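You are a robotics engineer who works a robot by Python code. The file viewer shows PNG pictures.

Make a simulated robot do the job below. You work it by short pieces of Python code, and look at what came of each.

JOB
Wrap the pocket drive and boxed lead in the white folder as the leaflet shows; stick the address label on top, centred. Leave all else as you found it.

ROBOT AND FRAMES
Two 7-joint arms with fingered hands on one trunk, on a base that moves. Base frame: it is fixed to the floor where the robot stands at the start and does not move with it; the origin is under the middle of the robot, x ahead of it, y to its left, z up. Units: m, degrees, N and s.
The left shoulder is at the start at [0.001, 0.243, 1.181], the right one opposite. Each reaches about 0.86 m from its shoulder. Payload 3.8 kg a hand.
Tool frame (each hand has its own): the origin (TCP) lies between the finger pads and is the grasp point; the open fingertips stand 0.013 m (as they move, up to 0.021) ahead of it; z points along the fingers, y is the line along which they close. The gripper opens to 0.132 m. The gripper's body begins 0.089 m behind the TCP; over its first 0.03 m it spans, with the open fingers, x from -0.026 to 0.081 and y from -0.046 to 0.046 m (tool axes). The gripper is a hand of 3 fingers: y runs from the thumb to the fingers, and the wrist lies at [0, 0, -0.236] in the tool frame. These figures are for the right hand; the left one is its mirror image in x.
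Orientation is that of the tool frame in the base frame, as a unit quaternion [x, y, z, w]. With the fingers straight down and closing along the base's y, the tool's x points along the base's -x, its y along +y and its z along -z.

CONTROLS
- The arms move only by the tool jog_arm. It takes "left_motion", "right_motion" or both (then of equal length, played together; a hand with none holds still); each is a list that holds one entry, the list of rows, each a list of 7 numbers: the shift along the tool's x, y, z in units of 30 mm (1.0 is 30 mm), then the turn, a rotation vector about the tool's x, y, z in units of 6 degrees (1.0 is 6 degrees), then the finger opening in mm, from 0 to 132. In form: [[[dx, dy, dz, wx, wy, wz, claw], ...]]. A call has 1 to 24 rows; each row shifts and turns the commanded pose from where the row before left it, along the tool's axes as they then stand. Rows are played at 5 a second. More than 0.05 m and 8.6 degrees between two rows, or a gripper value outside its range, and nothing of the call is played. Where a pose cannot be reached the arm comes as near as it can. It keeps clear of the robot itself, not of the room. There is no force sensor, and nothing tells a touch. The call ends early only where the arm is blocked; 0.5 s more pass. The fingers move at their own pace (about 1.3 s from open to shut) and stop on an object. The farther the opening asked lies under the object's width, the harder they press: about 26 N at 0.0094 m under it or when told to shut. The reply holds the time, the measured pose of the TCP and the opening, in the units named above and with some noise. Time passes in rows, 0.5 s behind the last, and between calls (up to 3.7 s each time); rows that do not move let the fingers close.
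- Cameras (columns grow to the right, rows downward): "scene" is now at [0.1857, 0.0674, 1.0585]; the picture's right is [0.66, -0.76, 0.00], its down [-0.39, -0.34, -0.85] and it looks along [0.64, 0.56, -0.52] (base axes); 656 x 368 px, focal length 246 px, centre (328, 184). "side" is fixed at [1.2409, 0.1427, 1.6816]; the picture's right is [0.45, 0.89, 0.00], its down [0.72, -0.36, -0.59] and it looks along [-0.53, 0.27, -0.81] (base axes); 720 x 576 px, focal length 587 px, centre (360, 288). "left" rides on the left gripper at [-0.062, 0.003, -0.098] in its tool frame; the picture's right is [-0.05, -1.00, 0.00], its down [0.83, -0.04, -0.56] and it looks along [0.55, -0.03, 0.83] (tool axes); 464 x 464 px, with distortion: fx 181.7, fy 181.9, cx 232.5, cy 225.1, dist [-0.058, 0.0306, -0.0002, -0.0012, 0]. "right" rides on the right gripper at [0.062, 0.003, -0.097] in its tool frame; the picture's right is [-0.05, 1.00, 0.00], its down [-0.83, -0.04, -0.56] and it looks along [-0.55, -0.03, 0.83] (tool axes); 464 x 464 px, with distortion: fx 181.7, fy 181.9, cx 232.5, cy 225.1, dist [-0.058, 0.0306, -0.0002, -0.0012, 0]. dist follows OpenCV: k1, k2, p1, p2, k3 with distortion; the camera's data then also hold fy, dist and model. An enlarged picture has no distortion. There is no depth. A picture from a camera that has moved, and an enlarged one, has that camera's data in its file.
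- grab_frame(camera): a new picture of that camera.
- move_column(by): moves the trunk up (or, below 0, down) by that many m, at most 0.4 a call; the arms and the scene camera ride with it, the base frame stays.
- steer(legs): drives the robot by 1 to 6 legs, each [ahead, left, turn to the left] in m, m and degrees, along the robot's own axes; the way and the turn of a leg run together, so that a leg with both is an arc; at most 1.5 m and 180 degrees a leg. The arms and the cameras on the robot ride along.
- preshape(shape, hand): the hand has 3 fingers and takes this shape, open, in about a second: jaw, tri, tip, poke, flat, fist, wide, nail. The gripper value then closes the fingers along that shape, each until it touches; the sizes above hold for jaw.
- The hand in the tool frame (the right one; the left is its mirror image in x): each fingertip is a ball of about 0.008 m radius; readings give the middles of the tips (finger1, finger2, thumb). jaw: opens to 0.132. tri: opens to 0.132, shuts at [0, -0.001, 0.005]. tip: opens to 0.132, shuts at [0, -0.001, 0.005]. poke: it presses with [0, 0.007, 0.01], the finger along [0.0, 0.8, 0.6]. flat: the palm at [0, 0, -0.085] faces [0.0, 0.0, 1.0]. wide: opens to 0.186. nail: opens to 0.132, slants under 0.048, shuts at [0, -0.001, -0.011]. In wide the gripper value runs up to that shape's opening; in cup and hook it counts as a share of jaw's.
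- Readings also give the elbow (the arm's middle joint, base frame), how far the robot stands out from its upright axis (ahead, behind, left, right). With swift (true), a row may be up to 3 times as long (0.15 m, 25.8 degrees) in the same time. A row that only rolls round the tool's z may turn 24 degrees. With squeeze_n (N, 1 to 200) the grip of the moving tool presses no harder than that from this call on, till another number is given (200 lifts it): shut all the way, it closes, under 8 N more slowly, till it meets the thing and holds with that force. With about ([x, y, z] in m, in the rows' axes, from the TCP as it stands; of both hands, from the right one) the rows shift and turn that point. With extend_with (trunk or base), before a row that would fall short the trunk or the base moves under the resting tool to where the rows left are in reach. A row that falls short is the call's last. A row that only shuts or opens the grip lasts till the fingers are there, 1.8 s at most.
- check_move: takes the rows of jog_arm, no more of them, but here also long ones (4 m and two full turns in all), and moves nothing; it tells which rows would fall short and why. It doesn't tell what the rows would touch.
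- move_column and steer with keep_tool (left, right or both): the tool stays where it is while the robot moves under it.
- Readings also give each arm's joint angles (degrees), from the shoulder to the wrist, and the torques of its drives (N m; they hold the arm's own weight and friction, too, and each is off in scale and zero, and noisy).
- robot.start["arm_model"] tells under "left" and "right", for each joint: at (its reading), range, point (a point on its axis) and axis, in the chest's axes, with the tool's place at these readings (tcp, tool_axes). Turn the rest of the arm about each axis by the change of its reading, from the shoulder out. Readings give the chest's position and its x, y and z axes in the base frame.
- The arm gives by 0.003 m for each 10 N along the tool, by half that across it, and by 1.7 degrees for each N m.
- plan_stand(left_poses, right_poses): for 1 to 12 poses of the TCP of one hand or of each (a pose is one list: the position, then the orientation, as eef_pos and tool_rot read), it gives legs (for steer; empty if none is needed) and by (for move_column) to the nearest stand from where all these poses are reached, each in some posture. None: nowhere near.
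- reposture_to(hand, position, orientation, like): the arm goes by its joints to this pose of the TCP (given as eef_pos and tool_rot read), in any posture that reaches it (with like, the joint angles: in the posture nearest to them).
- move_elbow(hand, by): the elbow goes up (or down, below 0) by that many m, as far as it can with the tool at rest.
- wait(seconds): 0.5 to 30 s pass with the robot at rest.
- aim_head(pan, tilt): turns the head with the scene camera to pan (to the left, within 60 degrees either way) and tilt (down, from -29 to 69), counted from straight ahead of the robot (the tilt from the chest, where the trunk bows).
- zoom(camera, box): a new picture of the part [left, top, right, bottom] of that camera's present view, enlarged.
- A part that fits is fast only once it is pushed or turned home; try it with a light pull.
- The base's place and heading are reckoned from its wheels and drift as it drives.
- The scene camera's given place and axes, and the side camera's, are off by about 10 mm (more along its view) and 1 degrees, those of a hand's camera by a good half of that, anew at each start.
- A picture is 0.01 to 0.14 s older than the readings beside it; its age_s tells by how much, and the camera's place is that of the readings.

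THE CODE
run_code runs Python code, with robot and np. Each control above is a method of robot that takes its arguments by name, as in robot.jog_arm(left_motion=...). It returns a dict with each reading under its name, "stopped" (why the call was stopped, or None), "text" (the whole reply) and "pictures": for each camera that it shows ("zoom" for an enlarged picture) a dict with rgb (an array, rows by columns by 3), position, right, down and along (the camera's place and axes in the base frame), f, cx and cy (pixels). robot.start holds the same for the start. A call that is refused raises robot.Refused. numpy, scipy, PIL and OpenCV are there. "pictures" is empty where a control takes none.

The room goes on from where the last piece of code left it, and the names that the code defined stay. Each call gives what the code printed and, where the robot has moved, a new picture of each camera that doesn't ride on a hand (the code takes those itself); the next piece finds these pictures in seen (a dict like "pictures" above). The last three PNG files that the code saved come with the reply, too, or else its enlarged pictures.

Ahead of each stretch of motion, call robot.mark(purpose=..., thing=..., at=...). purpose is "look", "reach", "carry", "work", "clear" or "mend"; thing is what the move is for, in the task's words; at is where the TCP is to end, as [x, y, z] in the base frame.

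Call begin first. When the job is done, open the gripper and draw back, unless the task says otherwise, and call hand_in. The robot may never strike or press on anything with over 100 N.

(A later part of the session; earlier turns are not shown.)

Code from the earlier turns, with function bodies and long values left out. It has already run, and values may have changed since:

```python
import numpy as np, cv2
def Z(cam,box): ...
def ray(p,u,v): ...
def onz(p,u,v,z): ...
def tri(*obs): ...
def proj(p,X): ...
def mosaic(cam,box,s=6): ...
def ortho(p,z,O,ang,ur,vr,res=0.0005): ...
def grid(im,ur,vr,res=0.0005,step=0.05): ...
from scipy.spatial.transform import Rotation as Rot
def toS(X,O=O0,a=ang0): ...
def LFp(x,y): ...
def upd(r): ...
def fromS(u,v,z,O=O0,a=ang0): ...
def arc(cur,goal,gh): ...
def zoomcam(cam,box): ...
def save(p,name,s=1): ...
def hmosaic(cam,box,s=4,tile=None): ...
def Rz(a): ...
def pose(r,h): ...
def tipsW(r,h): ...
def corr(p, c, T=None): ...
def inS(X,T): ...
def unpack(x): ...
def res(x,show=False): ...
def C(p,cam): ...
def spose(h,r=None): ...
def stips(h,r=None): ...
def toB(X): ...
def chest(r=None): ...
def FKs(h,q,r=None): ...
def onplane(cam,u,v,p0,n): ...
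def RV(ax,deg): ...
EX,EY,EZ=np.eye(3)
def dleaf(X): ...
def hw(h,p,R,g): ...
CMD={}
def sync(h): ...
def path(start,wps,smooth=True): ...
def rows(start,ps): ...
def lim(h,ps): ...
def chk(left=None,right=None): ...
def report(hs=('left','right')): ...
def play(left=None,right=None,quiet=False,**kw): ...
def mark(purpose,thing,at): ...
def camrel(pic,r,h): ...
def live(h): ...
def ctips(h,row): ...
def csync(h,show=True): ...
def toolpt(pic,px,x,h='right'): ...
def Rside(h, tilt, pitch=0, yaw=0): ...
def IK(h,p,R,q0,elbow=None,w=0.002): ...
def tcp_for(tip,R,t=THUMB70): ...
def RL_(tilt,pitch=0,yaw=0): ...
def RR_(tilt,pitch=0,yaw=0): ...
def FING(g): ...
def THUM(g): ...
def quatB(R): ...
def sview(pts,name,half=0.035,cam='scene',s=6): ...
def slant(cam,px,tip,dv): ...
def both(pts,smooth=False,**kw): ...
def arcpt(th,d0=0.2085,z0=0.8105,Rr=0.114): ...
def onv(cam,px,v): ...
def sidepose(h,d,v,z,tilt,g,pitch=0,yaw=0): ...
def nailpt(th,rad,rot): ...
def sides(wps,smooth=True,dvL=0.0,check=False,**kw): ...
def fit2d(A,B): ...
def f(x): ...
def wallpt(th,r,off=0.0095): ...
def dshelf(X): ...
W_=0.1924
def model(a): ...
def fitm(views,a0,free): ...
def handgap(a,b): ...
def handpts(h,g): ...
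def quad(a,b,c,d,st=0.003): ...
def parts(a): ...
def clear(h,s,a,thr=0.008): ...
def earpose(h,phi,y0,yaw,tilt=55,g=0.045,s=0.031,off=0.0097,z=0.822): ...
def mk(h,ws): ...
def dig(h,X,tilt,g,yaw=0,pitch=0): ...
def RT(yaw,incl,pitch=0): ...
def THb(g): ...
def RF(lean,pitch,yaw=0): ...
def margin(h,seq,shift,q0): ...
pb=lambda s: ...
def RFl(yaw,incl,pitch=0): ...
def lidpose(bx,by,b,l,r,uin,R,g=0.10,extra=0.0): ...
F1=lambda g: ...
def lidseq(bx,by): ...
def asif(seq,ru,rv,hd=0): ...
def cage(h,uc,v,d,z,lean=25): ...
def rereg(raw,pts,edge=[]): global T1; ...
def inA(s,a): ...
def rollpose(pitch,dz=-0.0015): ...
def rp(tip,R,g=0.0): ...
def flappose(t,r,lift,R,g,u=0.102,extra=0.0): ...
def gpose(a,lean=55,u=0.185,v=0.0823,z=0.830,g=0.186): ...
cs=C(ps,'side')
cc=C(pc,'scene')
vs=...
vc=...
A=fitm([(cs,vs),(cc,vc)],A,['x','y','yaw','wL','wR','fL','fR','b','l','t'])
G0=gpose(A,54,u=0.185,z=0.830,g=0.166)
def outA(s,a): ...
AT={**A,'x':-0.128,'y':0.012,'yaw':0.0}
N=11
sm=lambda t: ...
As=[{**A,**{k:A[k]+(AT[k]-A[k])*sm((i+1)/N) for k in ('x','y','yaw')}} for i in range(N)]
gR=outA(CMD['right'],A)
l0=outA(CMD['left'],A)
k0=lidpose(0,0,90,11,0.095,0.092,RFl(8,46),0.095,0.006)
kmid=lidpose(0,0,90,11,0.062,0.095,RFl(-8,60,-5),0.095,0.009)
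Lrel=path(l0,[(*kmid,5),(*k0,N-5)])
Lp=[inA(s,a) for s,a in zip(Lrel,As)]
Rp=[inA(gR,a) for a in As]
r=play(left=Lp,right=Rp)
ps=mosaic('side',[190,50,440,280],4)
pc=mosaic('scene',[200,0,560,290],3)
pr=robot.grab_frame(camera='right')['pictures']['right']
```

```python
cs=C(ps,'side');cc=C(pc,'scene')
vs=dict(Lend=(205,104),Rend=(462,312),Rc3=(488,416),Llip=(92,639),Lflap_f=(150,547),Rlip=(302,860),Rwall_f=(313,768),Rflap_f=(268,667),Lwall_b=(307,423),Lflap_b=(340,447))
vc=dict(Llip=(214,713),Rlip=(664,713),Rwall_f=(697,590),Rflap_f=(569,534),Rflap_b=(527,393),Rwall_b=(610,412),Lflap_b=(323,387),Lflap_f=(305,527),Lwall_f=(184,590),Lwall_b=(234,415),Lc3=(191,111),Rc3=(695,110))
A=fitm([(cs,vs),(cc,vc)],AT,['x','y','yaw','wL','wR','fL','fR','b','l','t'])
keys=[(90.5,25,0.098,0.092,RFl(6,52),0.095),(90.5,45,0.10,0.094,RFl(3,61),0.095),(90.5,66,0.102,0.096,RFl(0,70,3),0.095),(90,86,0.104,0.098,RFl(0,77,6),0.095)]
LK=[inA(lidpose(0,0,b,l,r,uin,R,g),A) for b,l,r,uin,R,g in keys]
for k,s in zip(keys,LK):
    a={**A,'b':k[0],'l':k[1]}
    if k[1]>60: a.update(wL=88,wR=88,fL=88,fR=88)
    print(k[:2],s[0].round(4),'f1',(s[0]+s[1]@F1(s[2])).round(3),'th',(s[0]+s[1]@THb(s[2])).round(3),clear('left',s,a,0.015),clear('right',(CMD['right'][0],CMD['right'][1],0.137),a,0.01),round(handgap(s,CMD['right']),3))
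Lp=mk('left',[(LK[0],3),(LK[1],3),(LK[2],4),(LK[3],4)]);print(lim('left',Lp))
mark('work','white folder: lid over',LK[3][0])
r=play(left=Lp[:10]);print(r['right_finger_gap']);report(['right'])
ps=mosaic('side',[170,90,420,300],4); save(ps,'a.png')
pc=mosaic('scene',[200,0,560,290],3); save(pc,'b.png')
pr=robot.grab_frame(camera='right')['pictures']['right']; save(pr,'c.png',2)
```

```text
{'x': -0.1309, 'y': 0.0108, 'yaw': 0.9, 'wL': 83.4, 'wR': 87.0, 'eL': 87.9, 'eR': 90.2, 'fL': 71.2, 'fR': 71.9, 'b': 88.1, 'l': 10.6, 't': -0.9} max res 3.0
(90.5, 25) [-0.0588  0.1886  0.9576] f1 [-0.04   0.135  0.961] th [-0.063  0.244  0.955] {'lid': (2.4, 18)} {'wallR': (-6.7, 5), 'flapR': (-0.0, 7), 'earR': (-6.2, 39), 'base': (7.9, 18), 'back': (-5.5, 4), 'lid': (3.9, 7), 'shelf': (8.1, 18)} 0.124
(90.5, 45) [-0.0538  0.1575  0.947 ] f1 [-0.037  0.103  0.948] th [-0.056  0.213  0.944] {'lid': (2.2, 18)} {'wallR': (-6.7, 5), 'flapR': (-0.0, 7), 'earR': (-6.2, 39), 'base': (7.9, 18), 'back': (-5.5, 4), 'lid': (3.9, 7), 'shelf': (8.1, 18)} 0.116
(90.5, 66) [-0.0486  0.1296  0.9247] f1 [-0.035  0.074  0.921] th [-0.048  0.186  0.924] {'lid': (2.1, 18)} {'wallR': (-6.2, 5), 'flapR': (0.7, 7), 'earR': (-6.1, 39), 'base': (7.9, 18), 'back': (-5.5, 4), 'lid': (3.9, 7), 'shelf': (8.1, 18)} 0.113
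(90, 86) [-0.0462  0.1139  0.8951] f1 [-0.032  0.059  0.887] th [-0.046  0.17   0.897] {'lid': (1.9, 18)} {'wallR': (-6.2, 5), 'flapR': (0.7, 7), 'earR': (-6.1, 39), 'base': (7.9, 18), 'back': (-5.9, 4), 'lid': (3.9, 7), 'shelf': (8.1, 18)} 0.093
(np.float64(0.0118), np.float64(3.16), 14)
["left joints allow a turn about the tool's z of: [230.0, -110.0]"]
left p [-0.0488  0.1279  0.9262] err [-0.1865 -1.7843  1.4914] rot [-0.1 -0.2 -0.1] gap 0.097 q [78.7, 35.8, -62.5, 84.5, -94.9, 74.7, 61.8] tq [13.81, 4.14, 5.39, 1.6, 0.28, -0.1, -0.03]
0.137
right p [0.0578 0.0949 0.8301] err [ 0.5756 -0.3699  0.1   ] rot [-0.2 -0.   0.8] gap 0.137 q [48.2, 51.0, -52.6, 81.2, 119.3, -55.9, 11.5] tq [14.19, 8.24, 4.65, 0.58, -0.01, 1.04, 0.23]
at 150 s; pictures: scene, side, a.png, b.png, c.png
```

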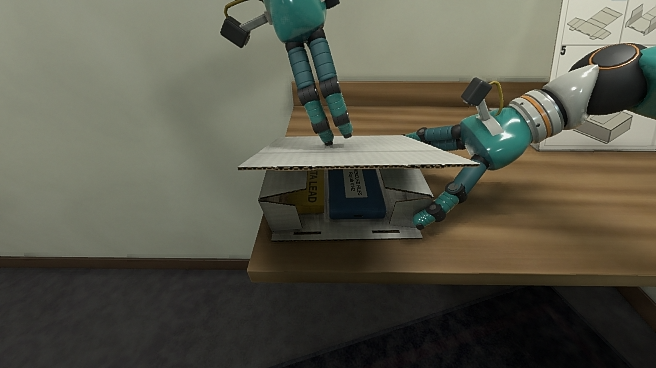

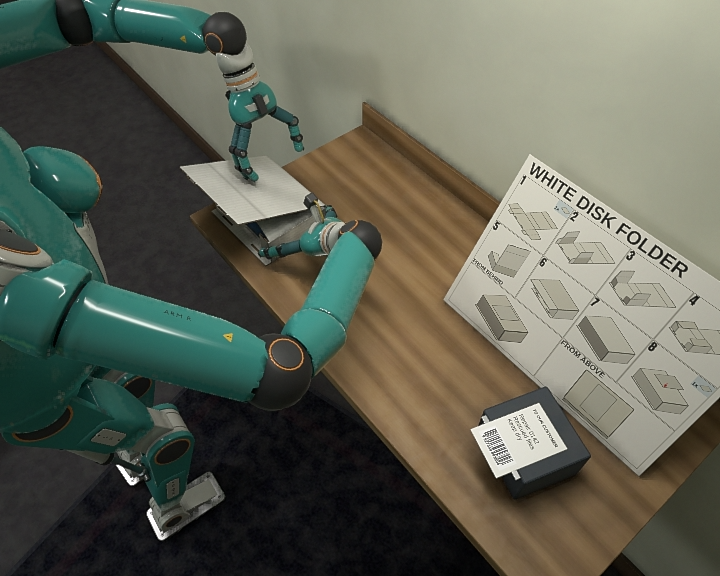

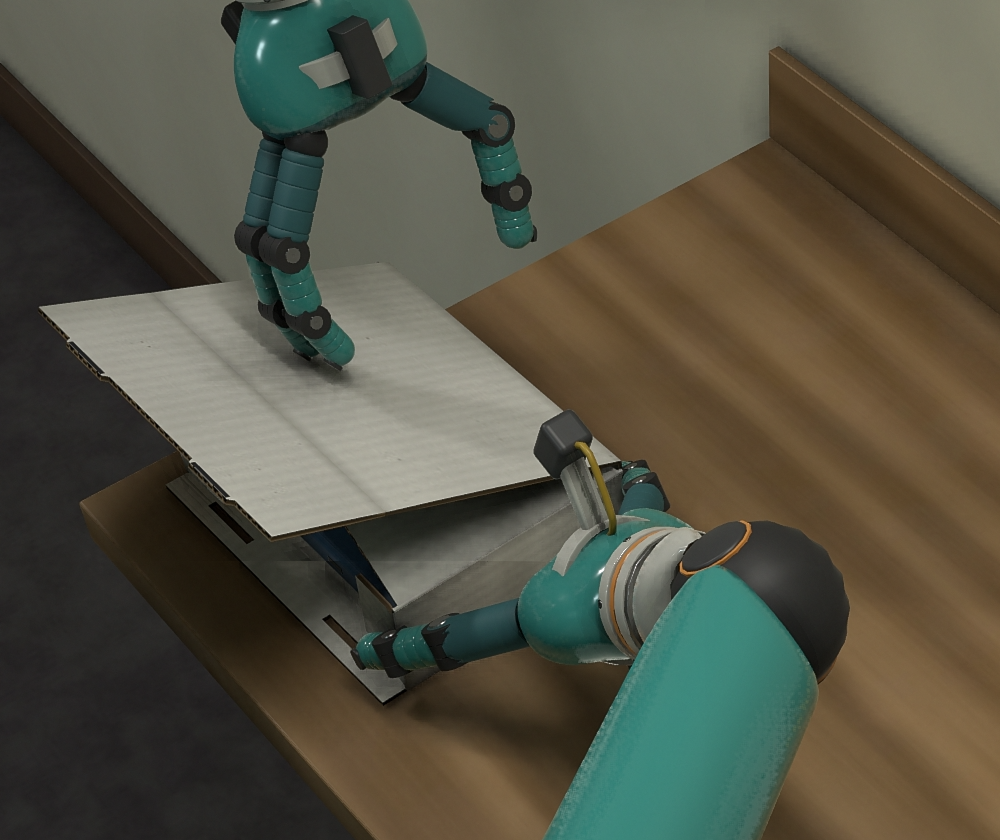

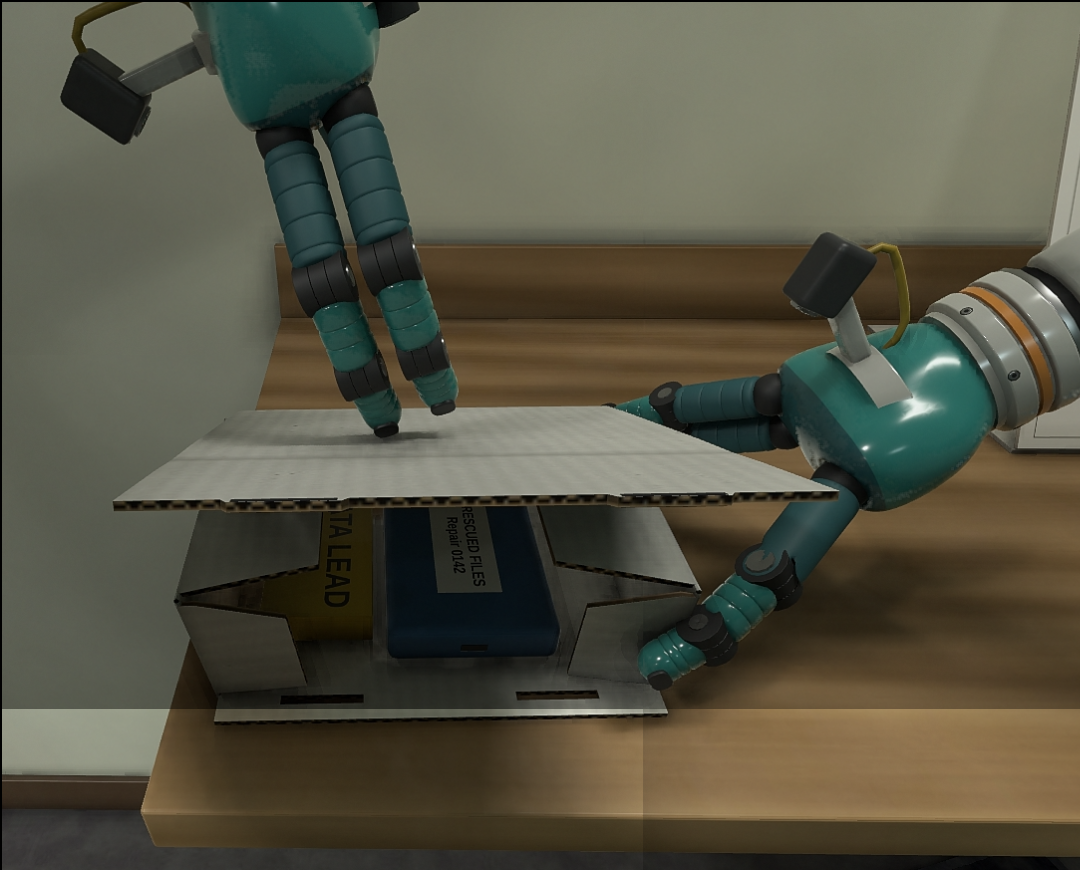

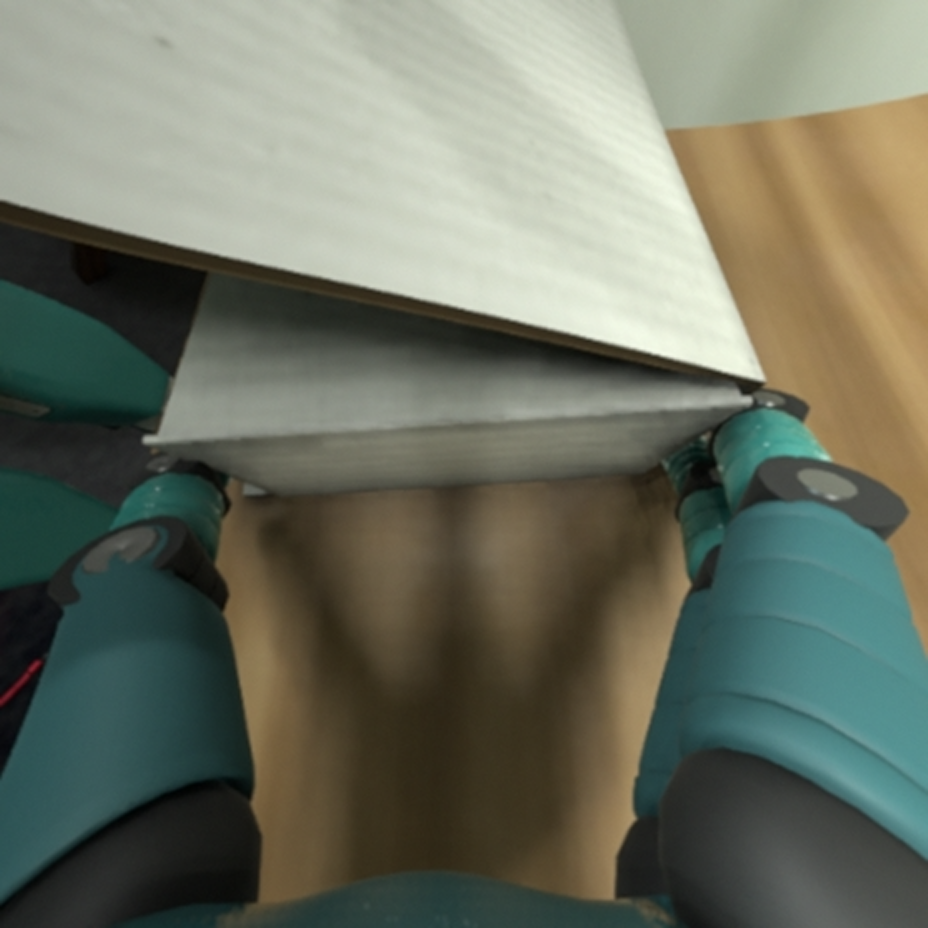

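```python
cs=C(ps,'side');cc=C(pc,'scene')
vs=dict(Lend=(40,311),Rend=(272,540),Llip=(168,485),Rlip=(383,703),Rwall_f=(393,610),Rc2=(618,466))
vc=dict(Llip=(215,721),Rlip=(667,713),Rwall_f=(697,590),Rflap_f=(555,562),Lflap_f=(319,567),Lwall_f=(179,600),Lend=(114,510),Rend=(837,498))
A5=fitm([(cs,vs),(cc,vc)],{**A,'l':66},['x','y','yaw','wL','wR','fL','fR','b','l','t'])
save(mosaic('scene',[245,150,335,250],8),'a.png'); save(hmosaic('left',[0,0,464,300],3),'b.png')
```

```text
{'x': -0.1309, 'y': 0.0087, 'yaw': 1.9, 'wL': 82.1, 'wR': 87.7, 'eL': 87.9, 'eR': 90.2, 'fL': 91.6, 'fR': 85.8, 'b': 91.3, 'l': 60.9, 't': 15.9} max res 2.6
at 150 s; pictures: a.png, b.png
```

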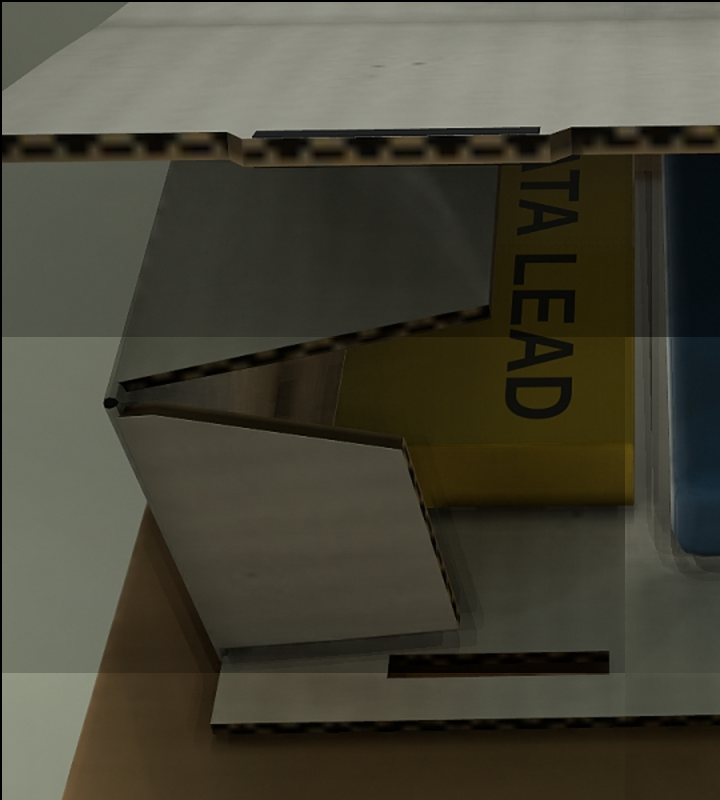

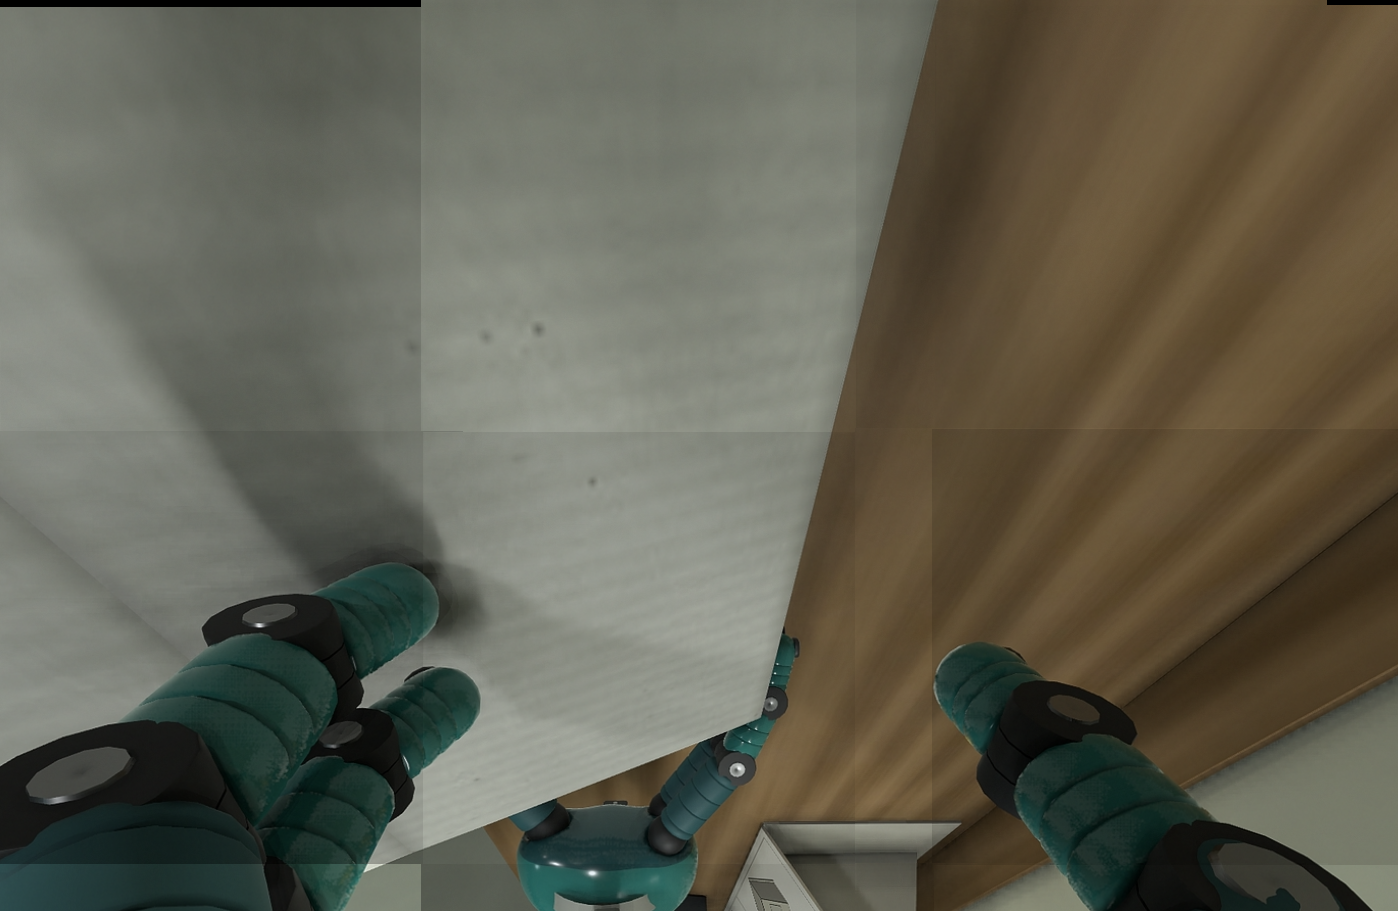

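```python
A.update({k:A5[k] for k in ('x','y','yaw','wL','wR')})
def zt(g): return np.interp(g,[0.137,0.172,0.186],[0.003,-0.008,-0.012])
def wpose(T,F,lean=54,dg=0.0):
    T=np.array(T,float);F=np.array(F,float);d=np.linalg.norm(F-T);y=(F-T)/d;g=d-0.0165
    z=np.array([-np.sin(np.radians(lean)),0,-np.cos(np.radians(lean))]);z-=y*(z@y);z/=np.linalg.norm(z)
    R=np.array([np.cross(y,z),y,z]).T
    return ((T+F)/2-z*zt(g),R,min(g+dg,0.186))
print(np.abs(wpose([0,0,0],[0,0.15,0])[1]-RF(54,0)).max())
def tball(t,r,lift,u=0.178,off=0.0098):
    c=np.array([u,0.010,0.865+lift]);th=np.radians(t)
    return c+np.array([0,-np.cos(th),-np.sin(th)])*r+np.array([0,-np.sin(th),np.cos(th)])*off
WO=[(wpose([0.207,-0.014,0.842],[0.205,0.172,0.838]),3),(wpose([0.208,-0.022,0.886],[0.200,0.171,0.843]),4),(wpose([0.178,-0.024,0.893],[0.184,0.168,0.843]),3)]
WF=[(wpose(tball(5,0.035,0.002),[0.183,0.1645,0.841]),2),(wpose(tball(25,0.037,0.0),[0.183,0.164,0.840]),2),(wpose(tball(48,0.040,0.0),[0.183,0.1635,0.839],dg=-0.002),3),(wpose(tball(70,0.039,0.005),[0.183,0.1625,0.838],dg=-0.004),3)]
for s,n in WO+WF: print(s[0].round(4),round(s[2],4),np.degrees(Rot.from_matrix(s[1]@RF(54,0).T).as_rotvec()).round(1))
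Rp=mk('right',[(CMD['right'],4)]+[(inA(s,A),n) for s,n in WO+WF])
print(lim('right',Rp));chk(right=[(p,R,min(g,0.186)) for p,R,g in Rp])
```

```text
2.220446049250313e-16
[0.2002 0.0788 0.8358] 0.1696 [-1.2  0.   0.6]
[0.1953 0.0728 0.8585] 0.1814 [-12.6   0.7   2.3]
[0.1721 0.0707 0.8619] 0.182 [-14.6   0.8  -1.9]
[0.1729 0.0687 0.852 ] 0.1766 [-9.8  0.3 -1.5]
[0.1731 0.0678 0.8438] 0.1761 [-5.4  0.1 -1.5]
[0.1742 0.0698 0.8359] 0.1691 [-0.9 -0.  -1.5]
[0.1774 0.0751 0.8351] 0.1546 [ 0.4 -0.  -1.6]
(np.float64(0.0108), np.float64(2.87), 24)
every row is in reach
right fingertips at the last pose, as now bent (base frame): [[0.462, 0.43, 0.844], [0.475, 0.432, 0.824], [0.506, 0.28, 0.833]]
at 150 s; pictures: scene, side
```

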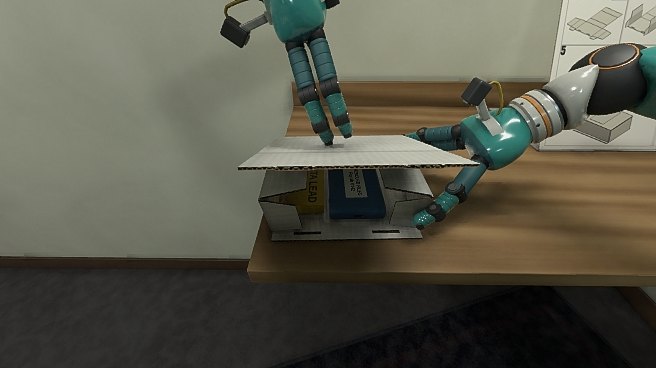

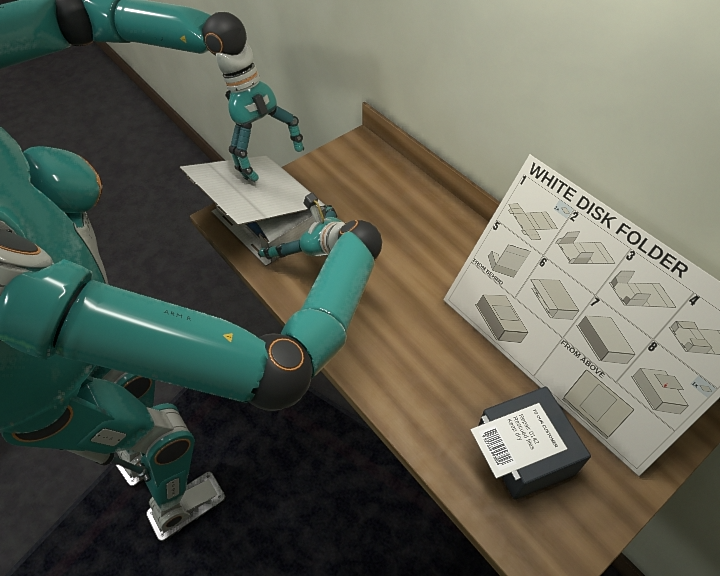

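```python
L3=inA(lidpose(0,0,90,86,0.104,0.098,RFl(0,77,6),0.095),A)
mark('work','white folder: lid over',L3[0])
r=play(left=mk('left',[(L3,4)]));print(r['right_finger_gap'],stips('left'))
ps=mosaic('side',[170,110,390,300],4); save(ps,'a.png')
pc=mosaic('scene',[220,80,500,290],4); save(pc,'b.png')
pr=robot.grab_frame(camera='right')['pictures']['right']; save(pr,'c.png',2)
```

```text
["left joints allow a turn about the tool's z of: [240.0, -130.0]"]
left p [-0.048   0.1111  0.8959] err [-1.2911 -0.4624  0.803 ] rot [-0.   0.1  0.2] gap 0.0934 q [79.3, 33.8, -67.9, 88.8, -102.9, 75.8, 70.9] tq [13.74, 2.7, 5.98, 1.34, 0.28, -0.27, 0.06]
0.137 [[-0.0561  0.0589  0.8815]
 [-0.0332  0.0561  0.8881]
 [-0.0492  0.1687  0.8982]]
at 151 s; pictures: scene, side, a.png, b.png, c.png
```

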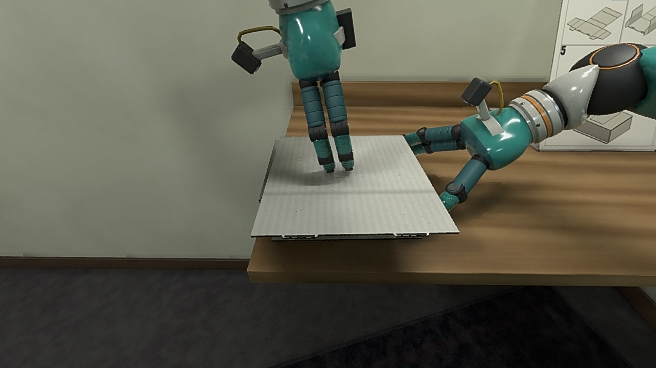

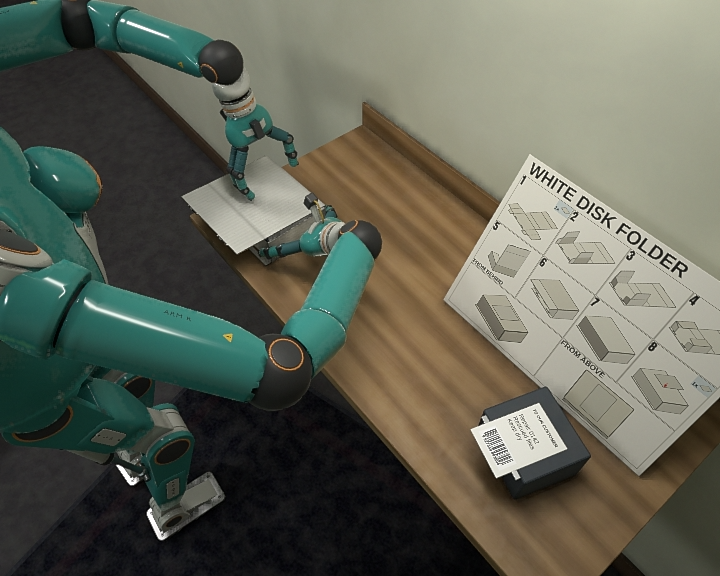

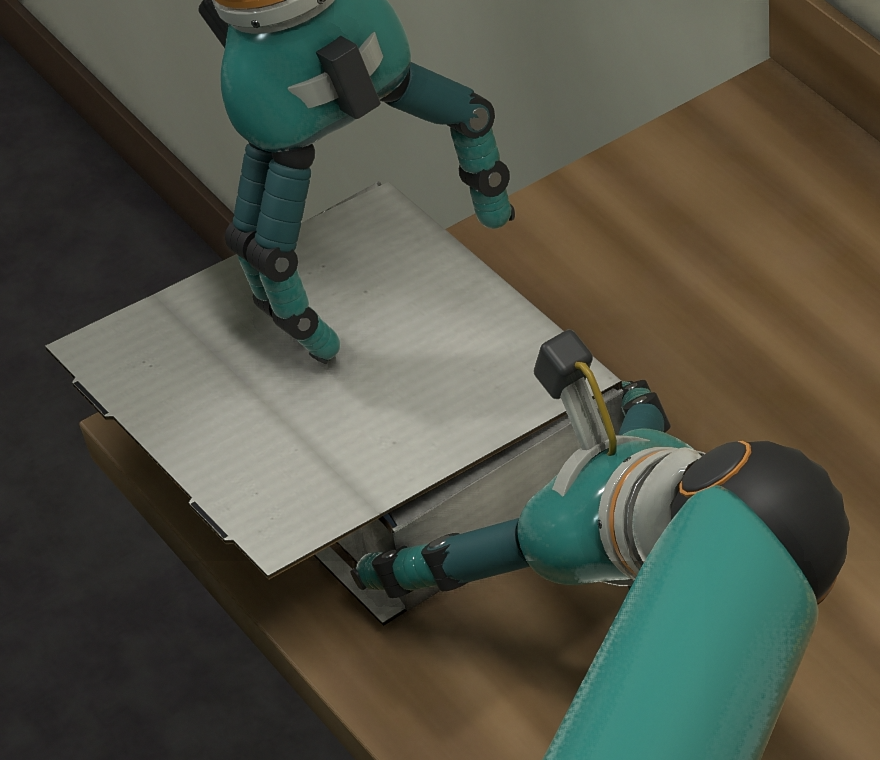

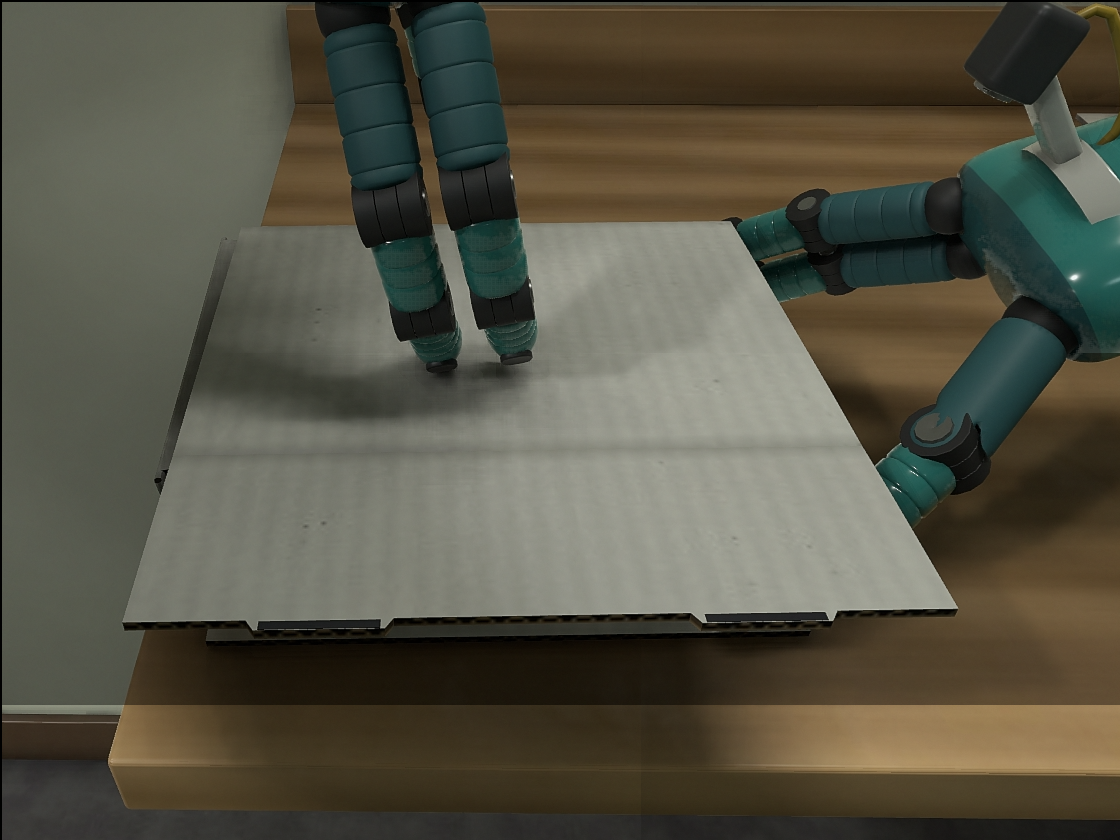

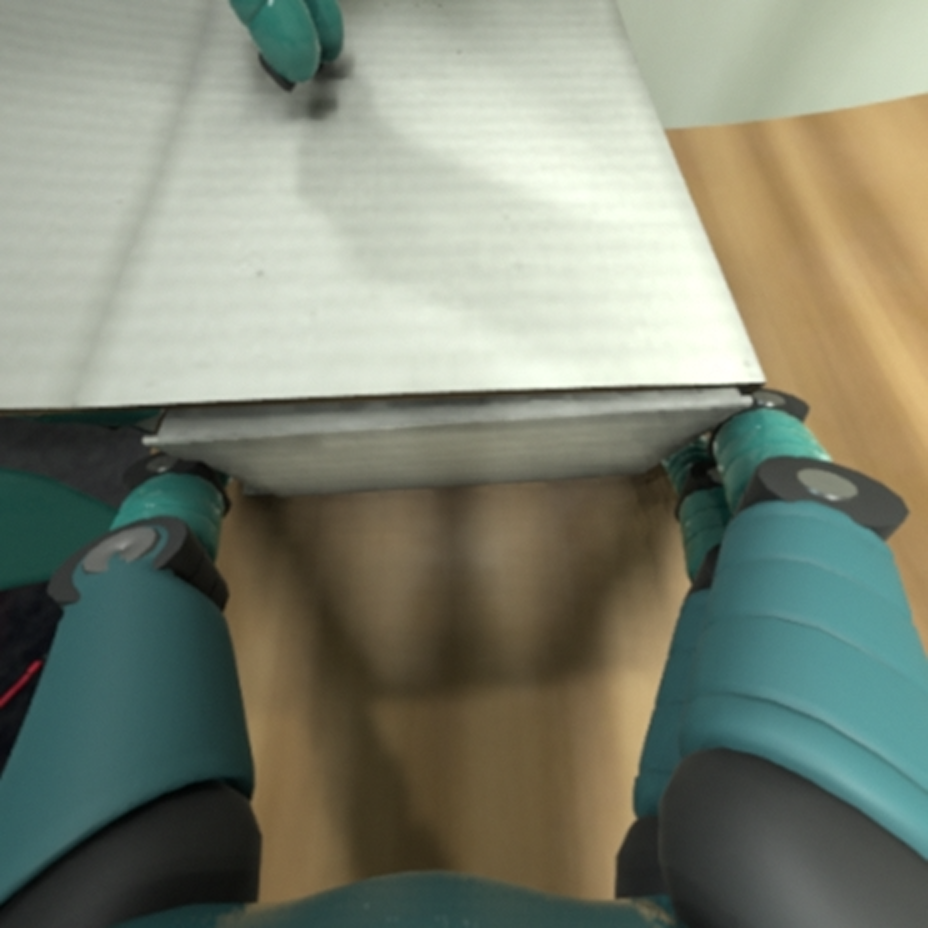

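```python
cs=C(ps,'side');cc=C(pc,'scene')
vs=dict(Lend=(46,350),Rend=(268,579),Rlip=(383,622),Rwall_f=(393,529),Rc2=(618,386),Rc3=(376,520),Lc3=(158,296))
vc=dict(Llip=(206,640),Rlip=(809,631),Lwall_f=(160,480),Lend=(124,630),Rend=(957,614),Lc3=(171,458),Rc3=(863,450),Lwall_b=(227,240))
A6=fitm([(cs,vs),(cc,vc)],{**A,'l':86},['x','y','yaw','wL','wR','b','l','t'])
m=model(A6);print({k:m[k].round(4) for k in ('Lc2','Rc2','Lc3','Rc3','Lend','Rend','Llip','Rlip')})
for c,px in ((cs,vs),(cc,vc)): print({k:(proj(c,m[k])-v).round(1) for k,v in px.items()})
save(mosaic('scene',[270,220,330,250],16),'a.png');save(mosaic('side',[205,225,240,255],20),'b.png')
for px in [(247,622),(256,629),(385,628),(395,620),(693,614),(705,623),(830,621),(838,611)]: print(outA((onz(cc,*px,m['Lend'][2]+0.0025),np.eye(3),0),A6)[0].round(4))
```

```text
{'x': -0.1308, 'y': 0.0086, 'yaw': 1.7, 'wL': 82.2, 'wR': 87.1, 'eL': 87.9, 'eR': 90.2, 'fL': 71.2, 'fR': 71.9, 'b': 90.5, 'l': 85.8, 't': 0.3} max res 4.1
{'Lc2': array([-0.133 ,  0.155 ,  0.8653]), 'Rc2': array([0.0594, 0.1607, 0.8653]), 'Lc3': array([-0.1288,  0.0154,  0.8731]), 'Rc3': array([0.0635, 0.0212, 0.8731]), 'Lend': array([-0.127 , -0.0454,  0.8768]), 'Rend': array([ 0.0653, -0.0397,  0.8768]), 'Llip': array([-0.1285,  0.0058,  0.8035]), 'Rlip': array([0.0638, 0.0115, 0.8035])}
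{'Lend': array([-0.5, -1.1]), 'Rend': array([-1.1, -0.9]), 'Rlip': array([ 0.1, -0.2]), 'Rwall_f': array([-1.2,  1.2]), 'Rc2': array([-0.4, -2.8]), 'Rc3': array([ 3.4, -4.1]), 'Lc3': array([-3.5,  0.5])}
{'Llip': array([ 0.6, -0.1]), 'Rlip': array([1.3, 0.1]), 'Lwall_f': array([ 0.1, -0.5]), 'Lend': array([-0.5, -1.1]), 'Rend': array([0.5, 2.8]), 'Lc3': array([3.5, 0.7]), 'Rc3': array([-1.5,  0.2]), 'Lwall_b': array([-0.4, -2.1])}
[ 0.0286 -0.0517  0.8793]
[ 0.0309 -0.0537  0.8793]
[ 0.06   -0.0539  0.8793]
[ 0.0623 -0.0517  0.8793]
[ 0.1305 -0.0513  0.8793]
[ 0.1327 -0.0538  0.8793]
[ 0.1612 -0.0538  0.8793]
[ 0.164  -0.051   0.8793]
at 151 s; pictures: a.png, b.png
```

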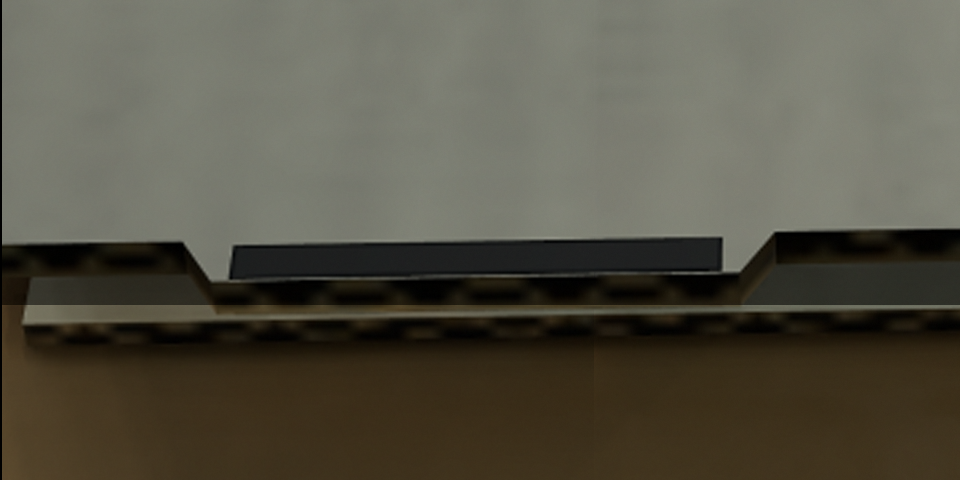

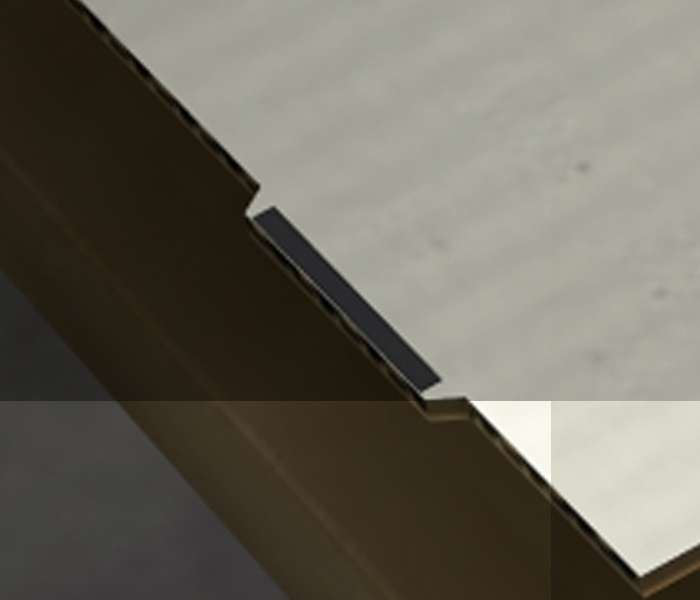

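```python
A=dict(A6)
p0,R0,_=CMD['right']
Rp=[(p0,R0,0.158)]+path((p0,R0,0.158),[(*inA(s,A),n) for s,n in WO])
mark('reach','white folder: front flap',Rp[-1][0])
r=play(right=Rp);print(np.array(r['right_fingertips']),r['right_finger_gap'],[outA((t,np.eye(3),0),A)[0].round(4) for t in stips('right')])
ps=mosaic('side',[170,110,390,300],4); save(ps,'a.png')
pc=mosaic('scene',[220,80,500,290],4); save(pc,'b.png')
pr=robot.grab_frame(camera='right')['pictures']['right']; save(pr,'c.png',2)
```

```text
["right joints allow a turn about the tool's z of: [170.0, -200.0]"]
right p [0.0417 0.0819 0.8632] err [0.3209 0.3823 1.2894] rot [-0.2  0.1  0.1] gap 0.1812 q [52.8, 50.1, -53.6, 79.5, 123.8, -64.0, 24.5] tq [15.49, 6.18, 5.43, 1.46, 0.53, 0.08, 0.01]
[[ 0.0112  0.0997 -0.0105]
 [-0.0123  0.0999 -0.0107]
 [ 0.0002 -0.1003 -0.0127]] 0.1812 [array([0.1775, 0.1712, 0.8525]), array([0.1911, 0.1662, 0.834 ]), array([ 0.1799, -0.0243,  0.896 ])]
at 155 s; pictures: scene, side, a.png, b.png, c.png
```

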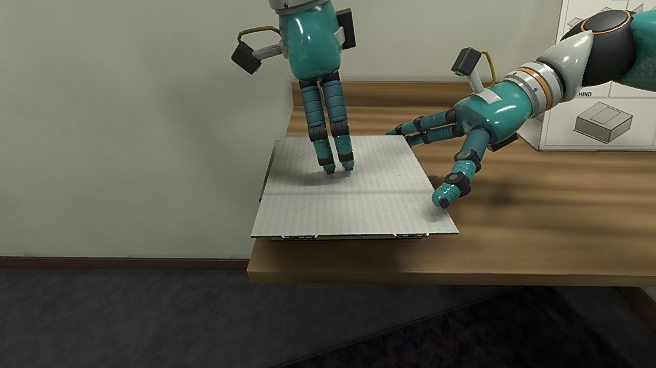

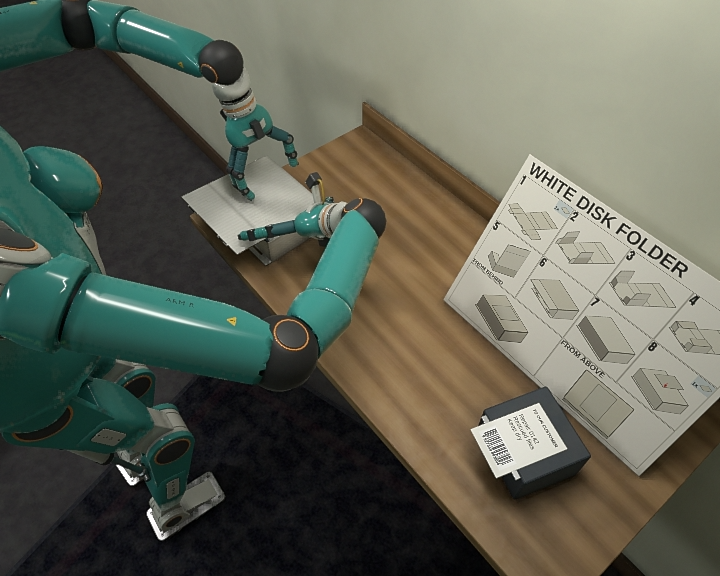

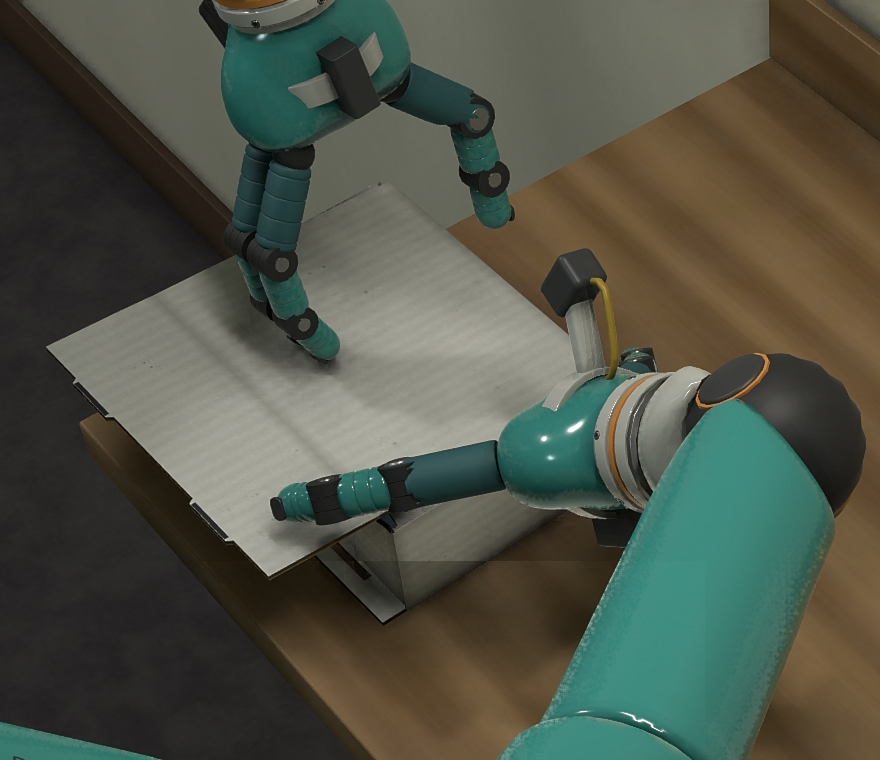

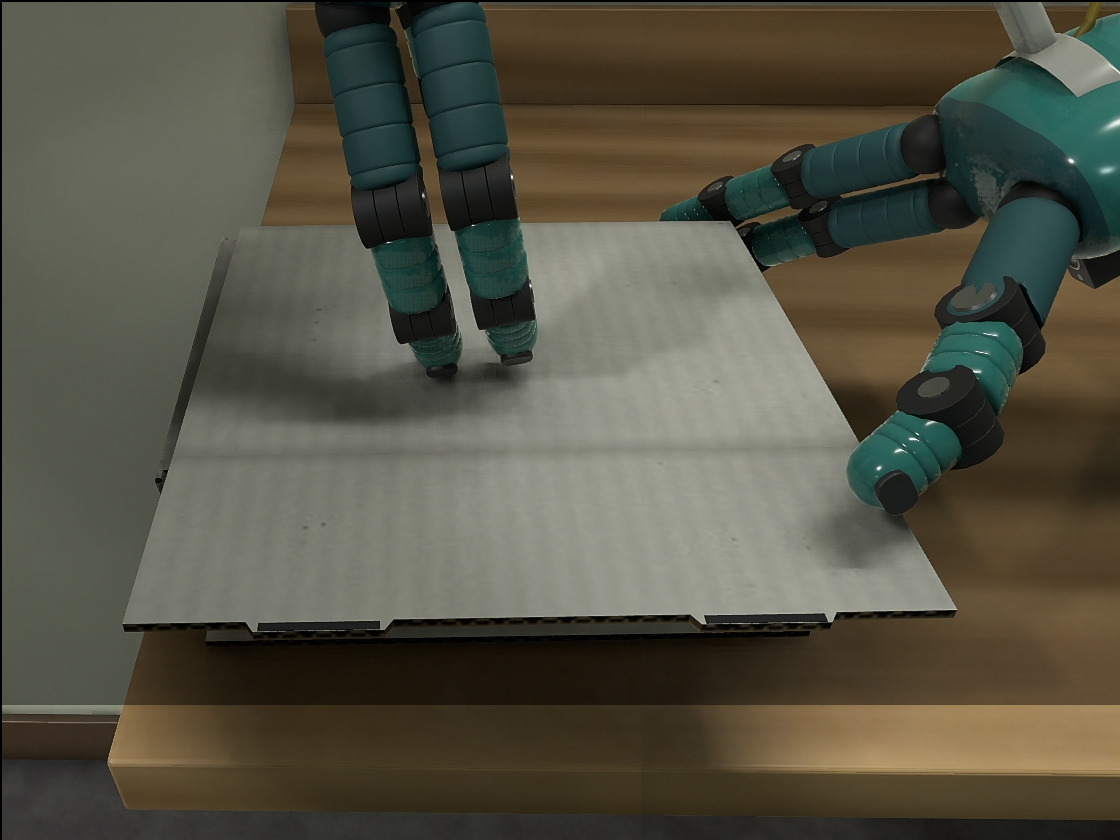

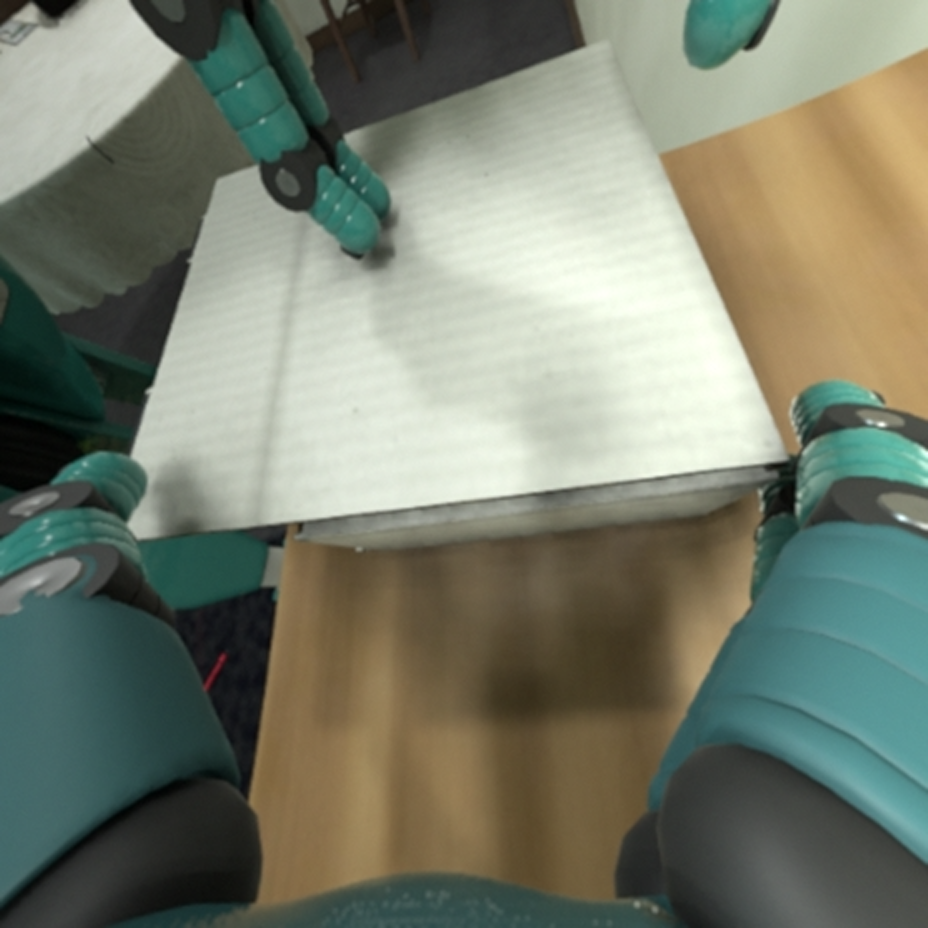

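```python
U=0.175
WF=[(wpose(tball(3,0.035,0.002,U),[0.182,0.1645,0.841]),3),(wpose(tball(25,0.037,0.0,U),[0.182,0.164,0.840]),2),(wpose(tball(48,0.041,0.0,U),[0.182,0.1635,0.839],dg=-0.002),3),(wpose(tball(70,0.039,0.005,U),[0.182,0.1625,0.838],dg=-0.004),3)]
Rp=mk('right',[(inA(s,A),n) for s,n in WF])
mark('work','white folder: front flap down',Rp[-1][0])
r=play(right=Rp,squeeze_n=22);print(np.array(r['right_fingertips']),r['right_finger_gap'],[outA((t,np.eye(3),0),A)[0].round(4) for t in stips('right')]);report(['left'])
ps=mosaic('side',[180,130,340,290],6); save(ps,'a.png')
pc=mosaic('scene',[240,110,470,270],5); save(pc,'b.png')
pr=robot.grab_frame(camera='right')['pictures']['right']; save(pr,'c.png',2)
```

```text
["right joints allow a turn about the tool's z of: [180.0, -190.0]"]
right p [0.0433 0.0858 0.8401] err [-1.33   -0.2842  4.9925] rot [-1.1  0.3 -0.2] gap 0.1758 q [47.7, 52.0, -53.1, 86.1, 117.5, -52.3, 16.7] tq [11.3, 8.43, 3.03, 0.44, -1.51, 0.36, -0.86]
[[ 0.0124  0.0974 -0.0096]
 [-0.0124  0.0943 -0.0079]
 [ 0.0005 -0.0946 -0.0104]] 0.1758 [array([0.1788, 0.1723, 0.8546]), array([0.1917, 0.1684, 0.8335]), array([ 0.1782, -0.0199,  0.8477])]
left p [-0.0481  0.111   0.8955] err [-1.4342 -0.6342  0.403 ] rot [0.1 0.  0.2] gap 0.0952 q [79.2, 33.8, -68.0, 88.9, -103.0, 75.7, 70.9] tq [15.54, 3.74, 6.28, 1.22, 0.05, -0.25, -0.04]
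at 158 s; pictures: scene, side, a.png, b.png, c.png
```

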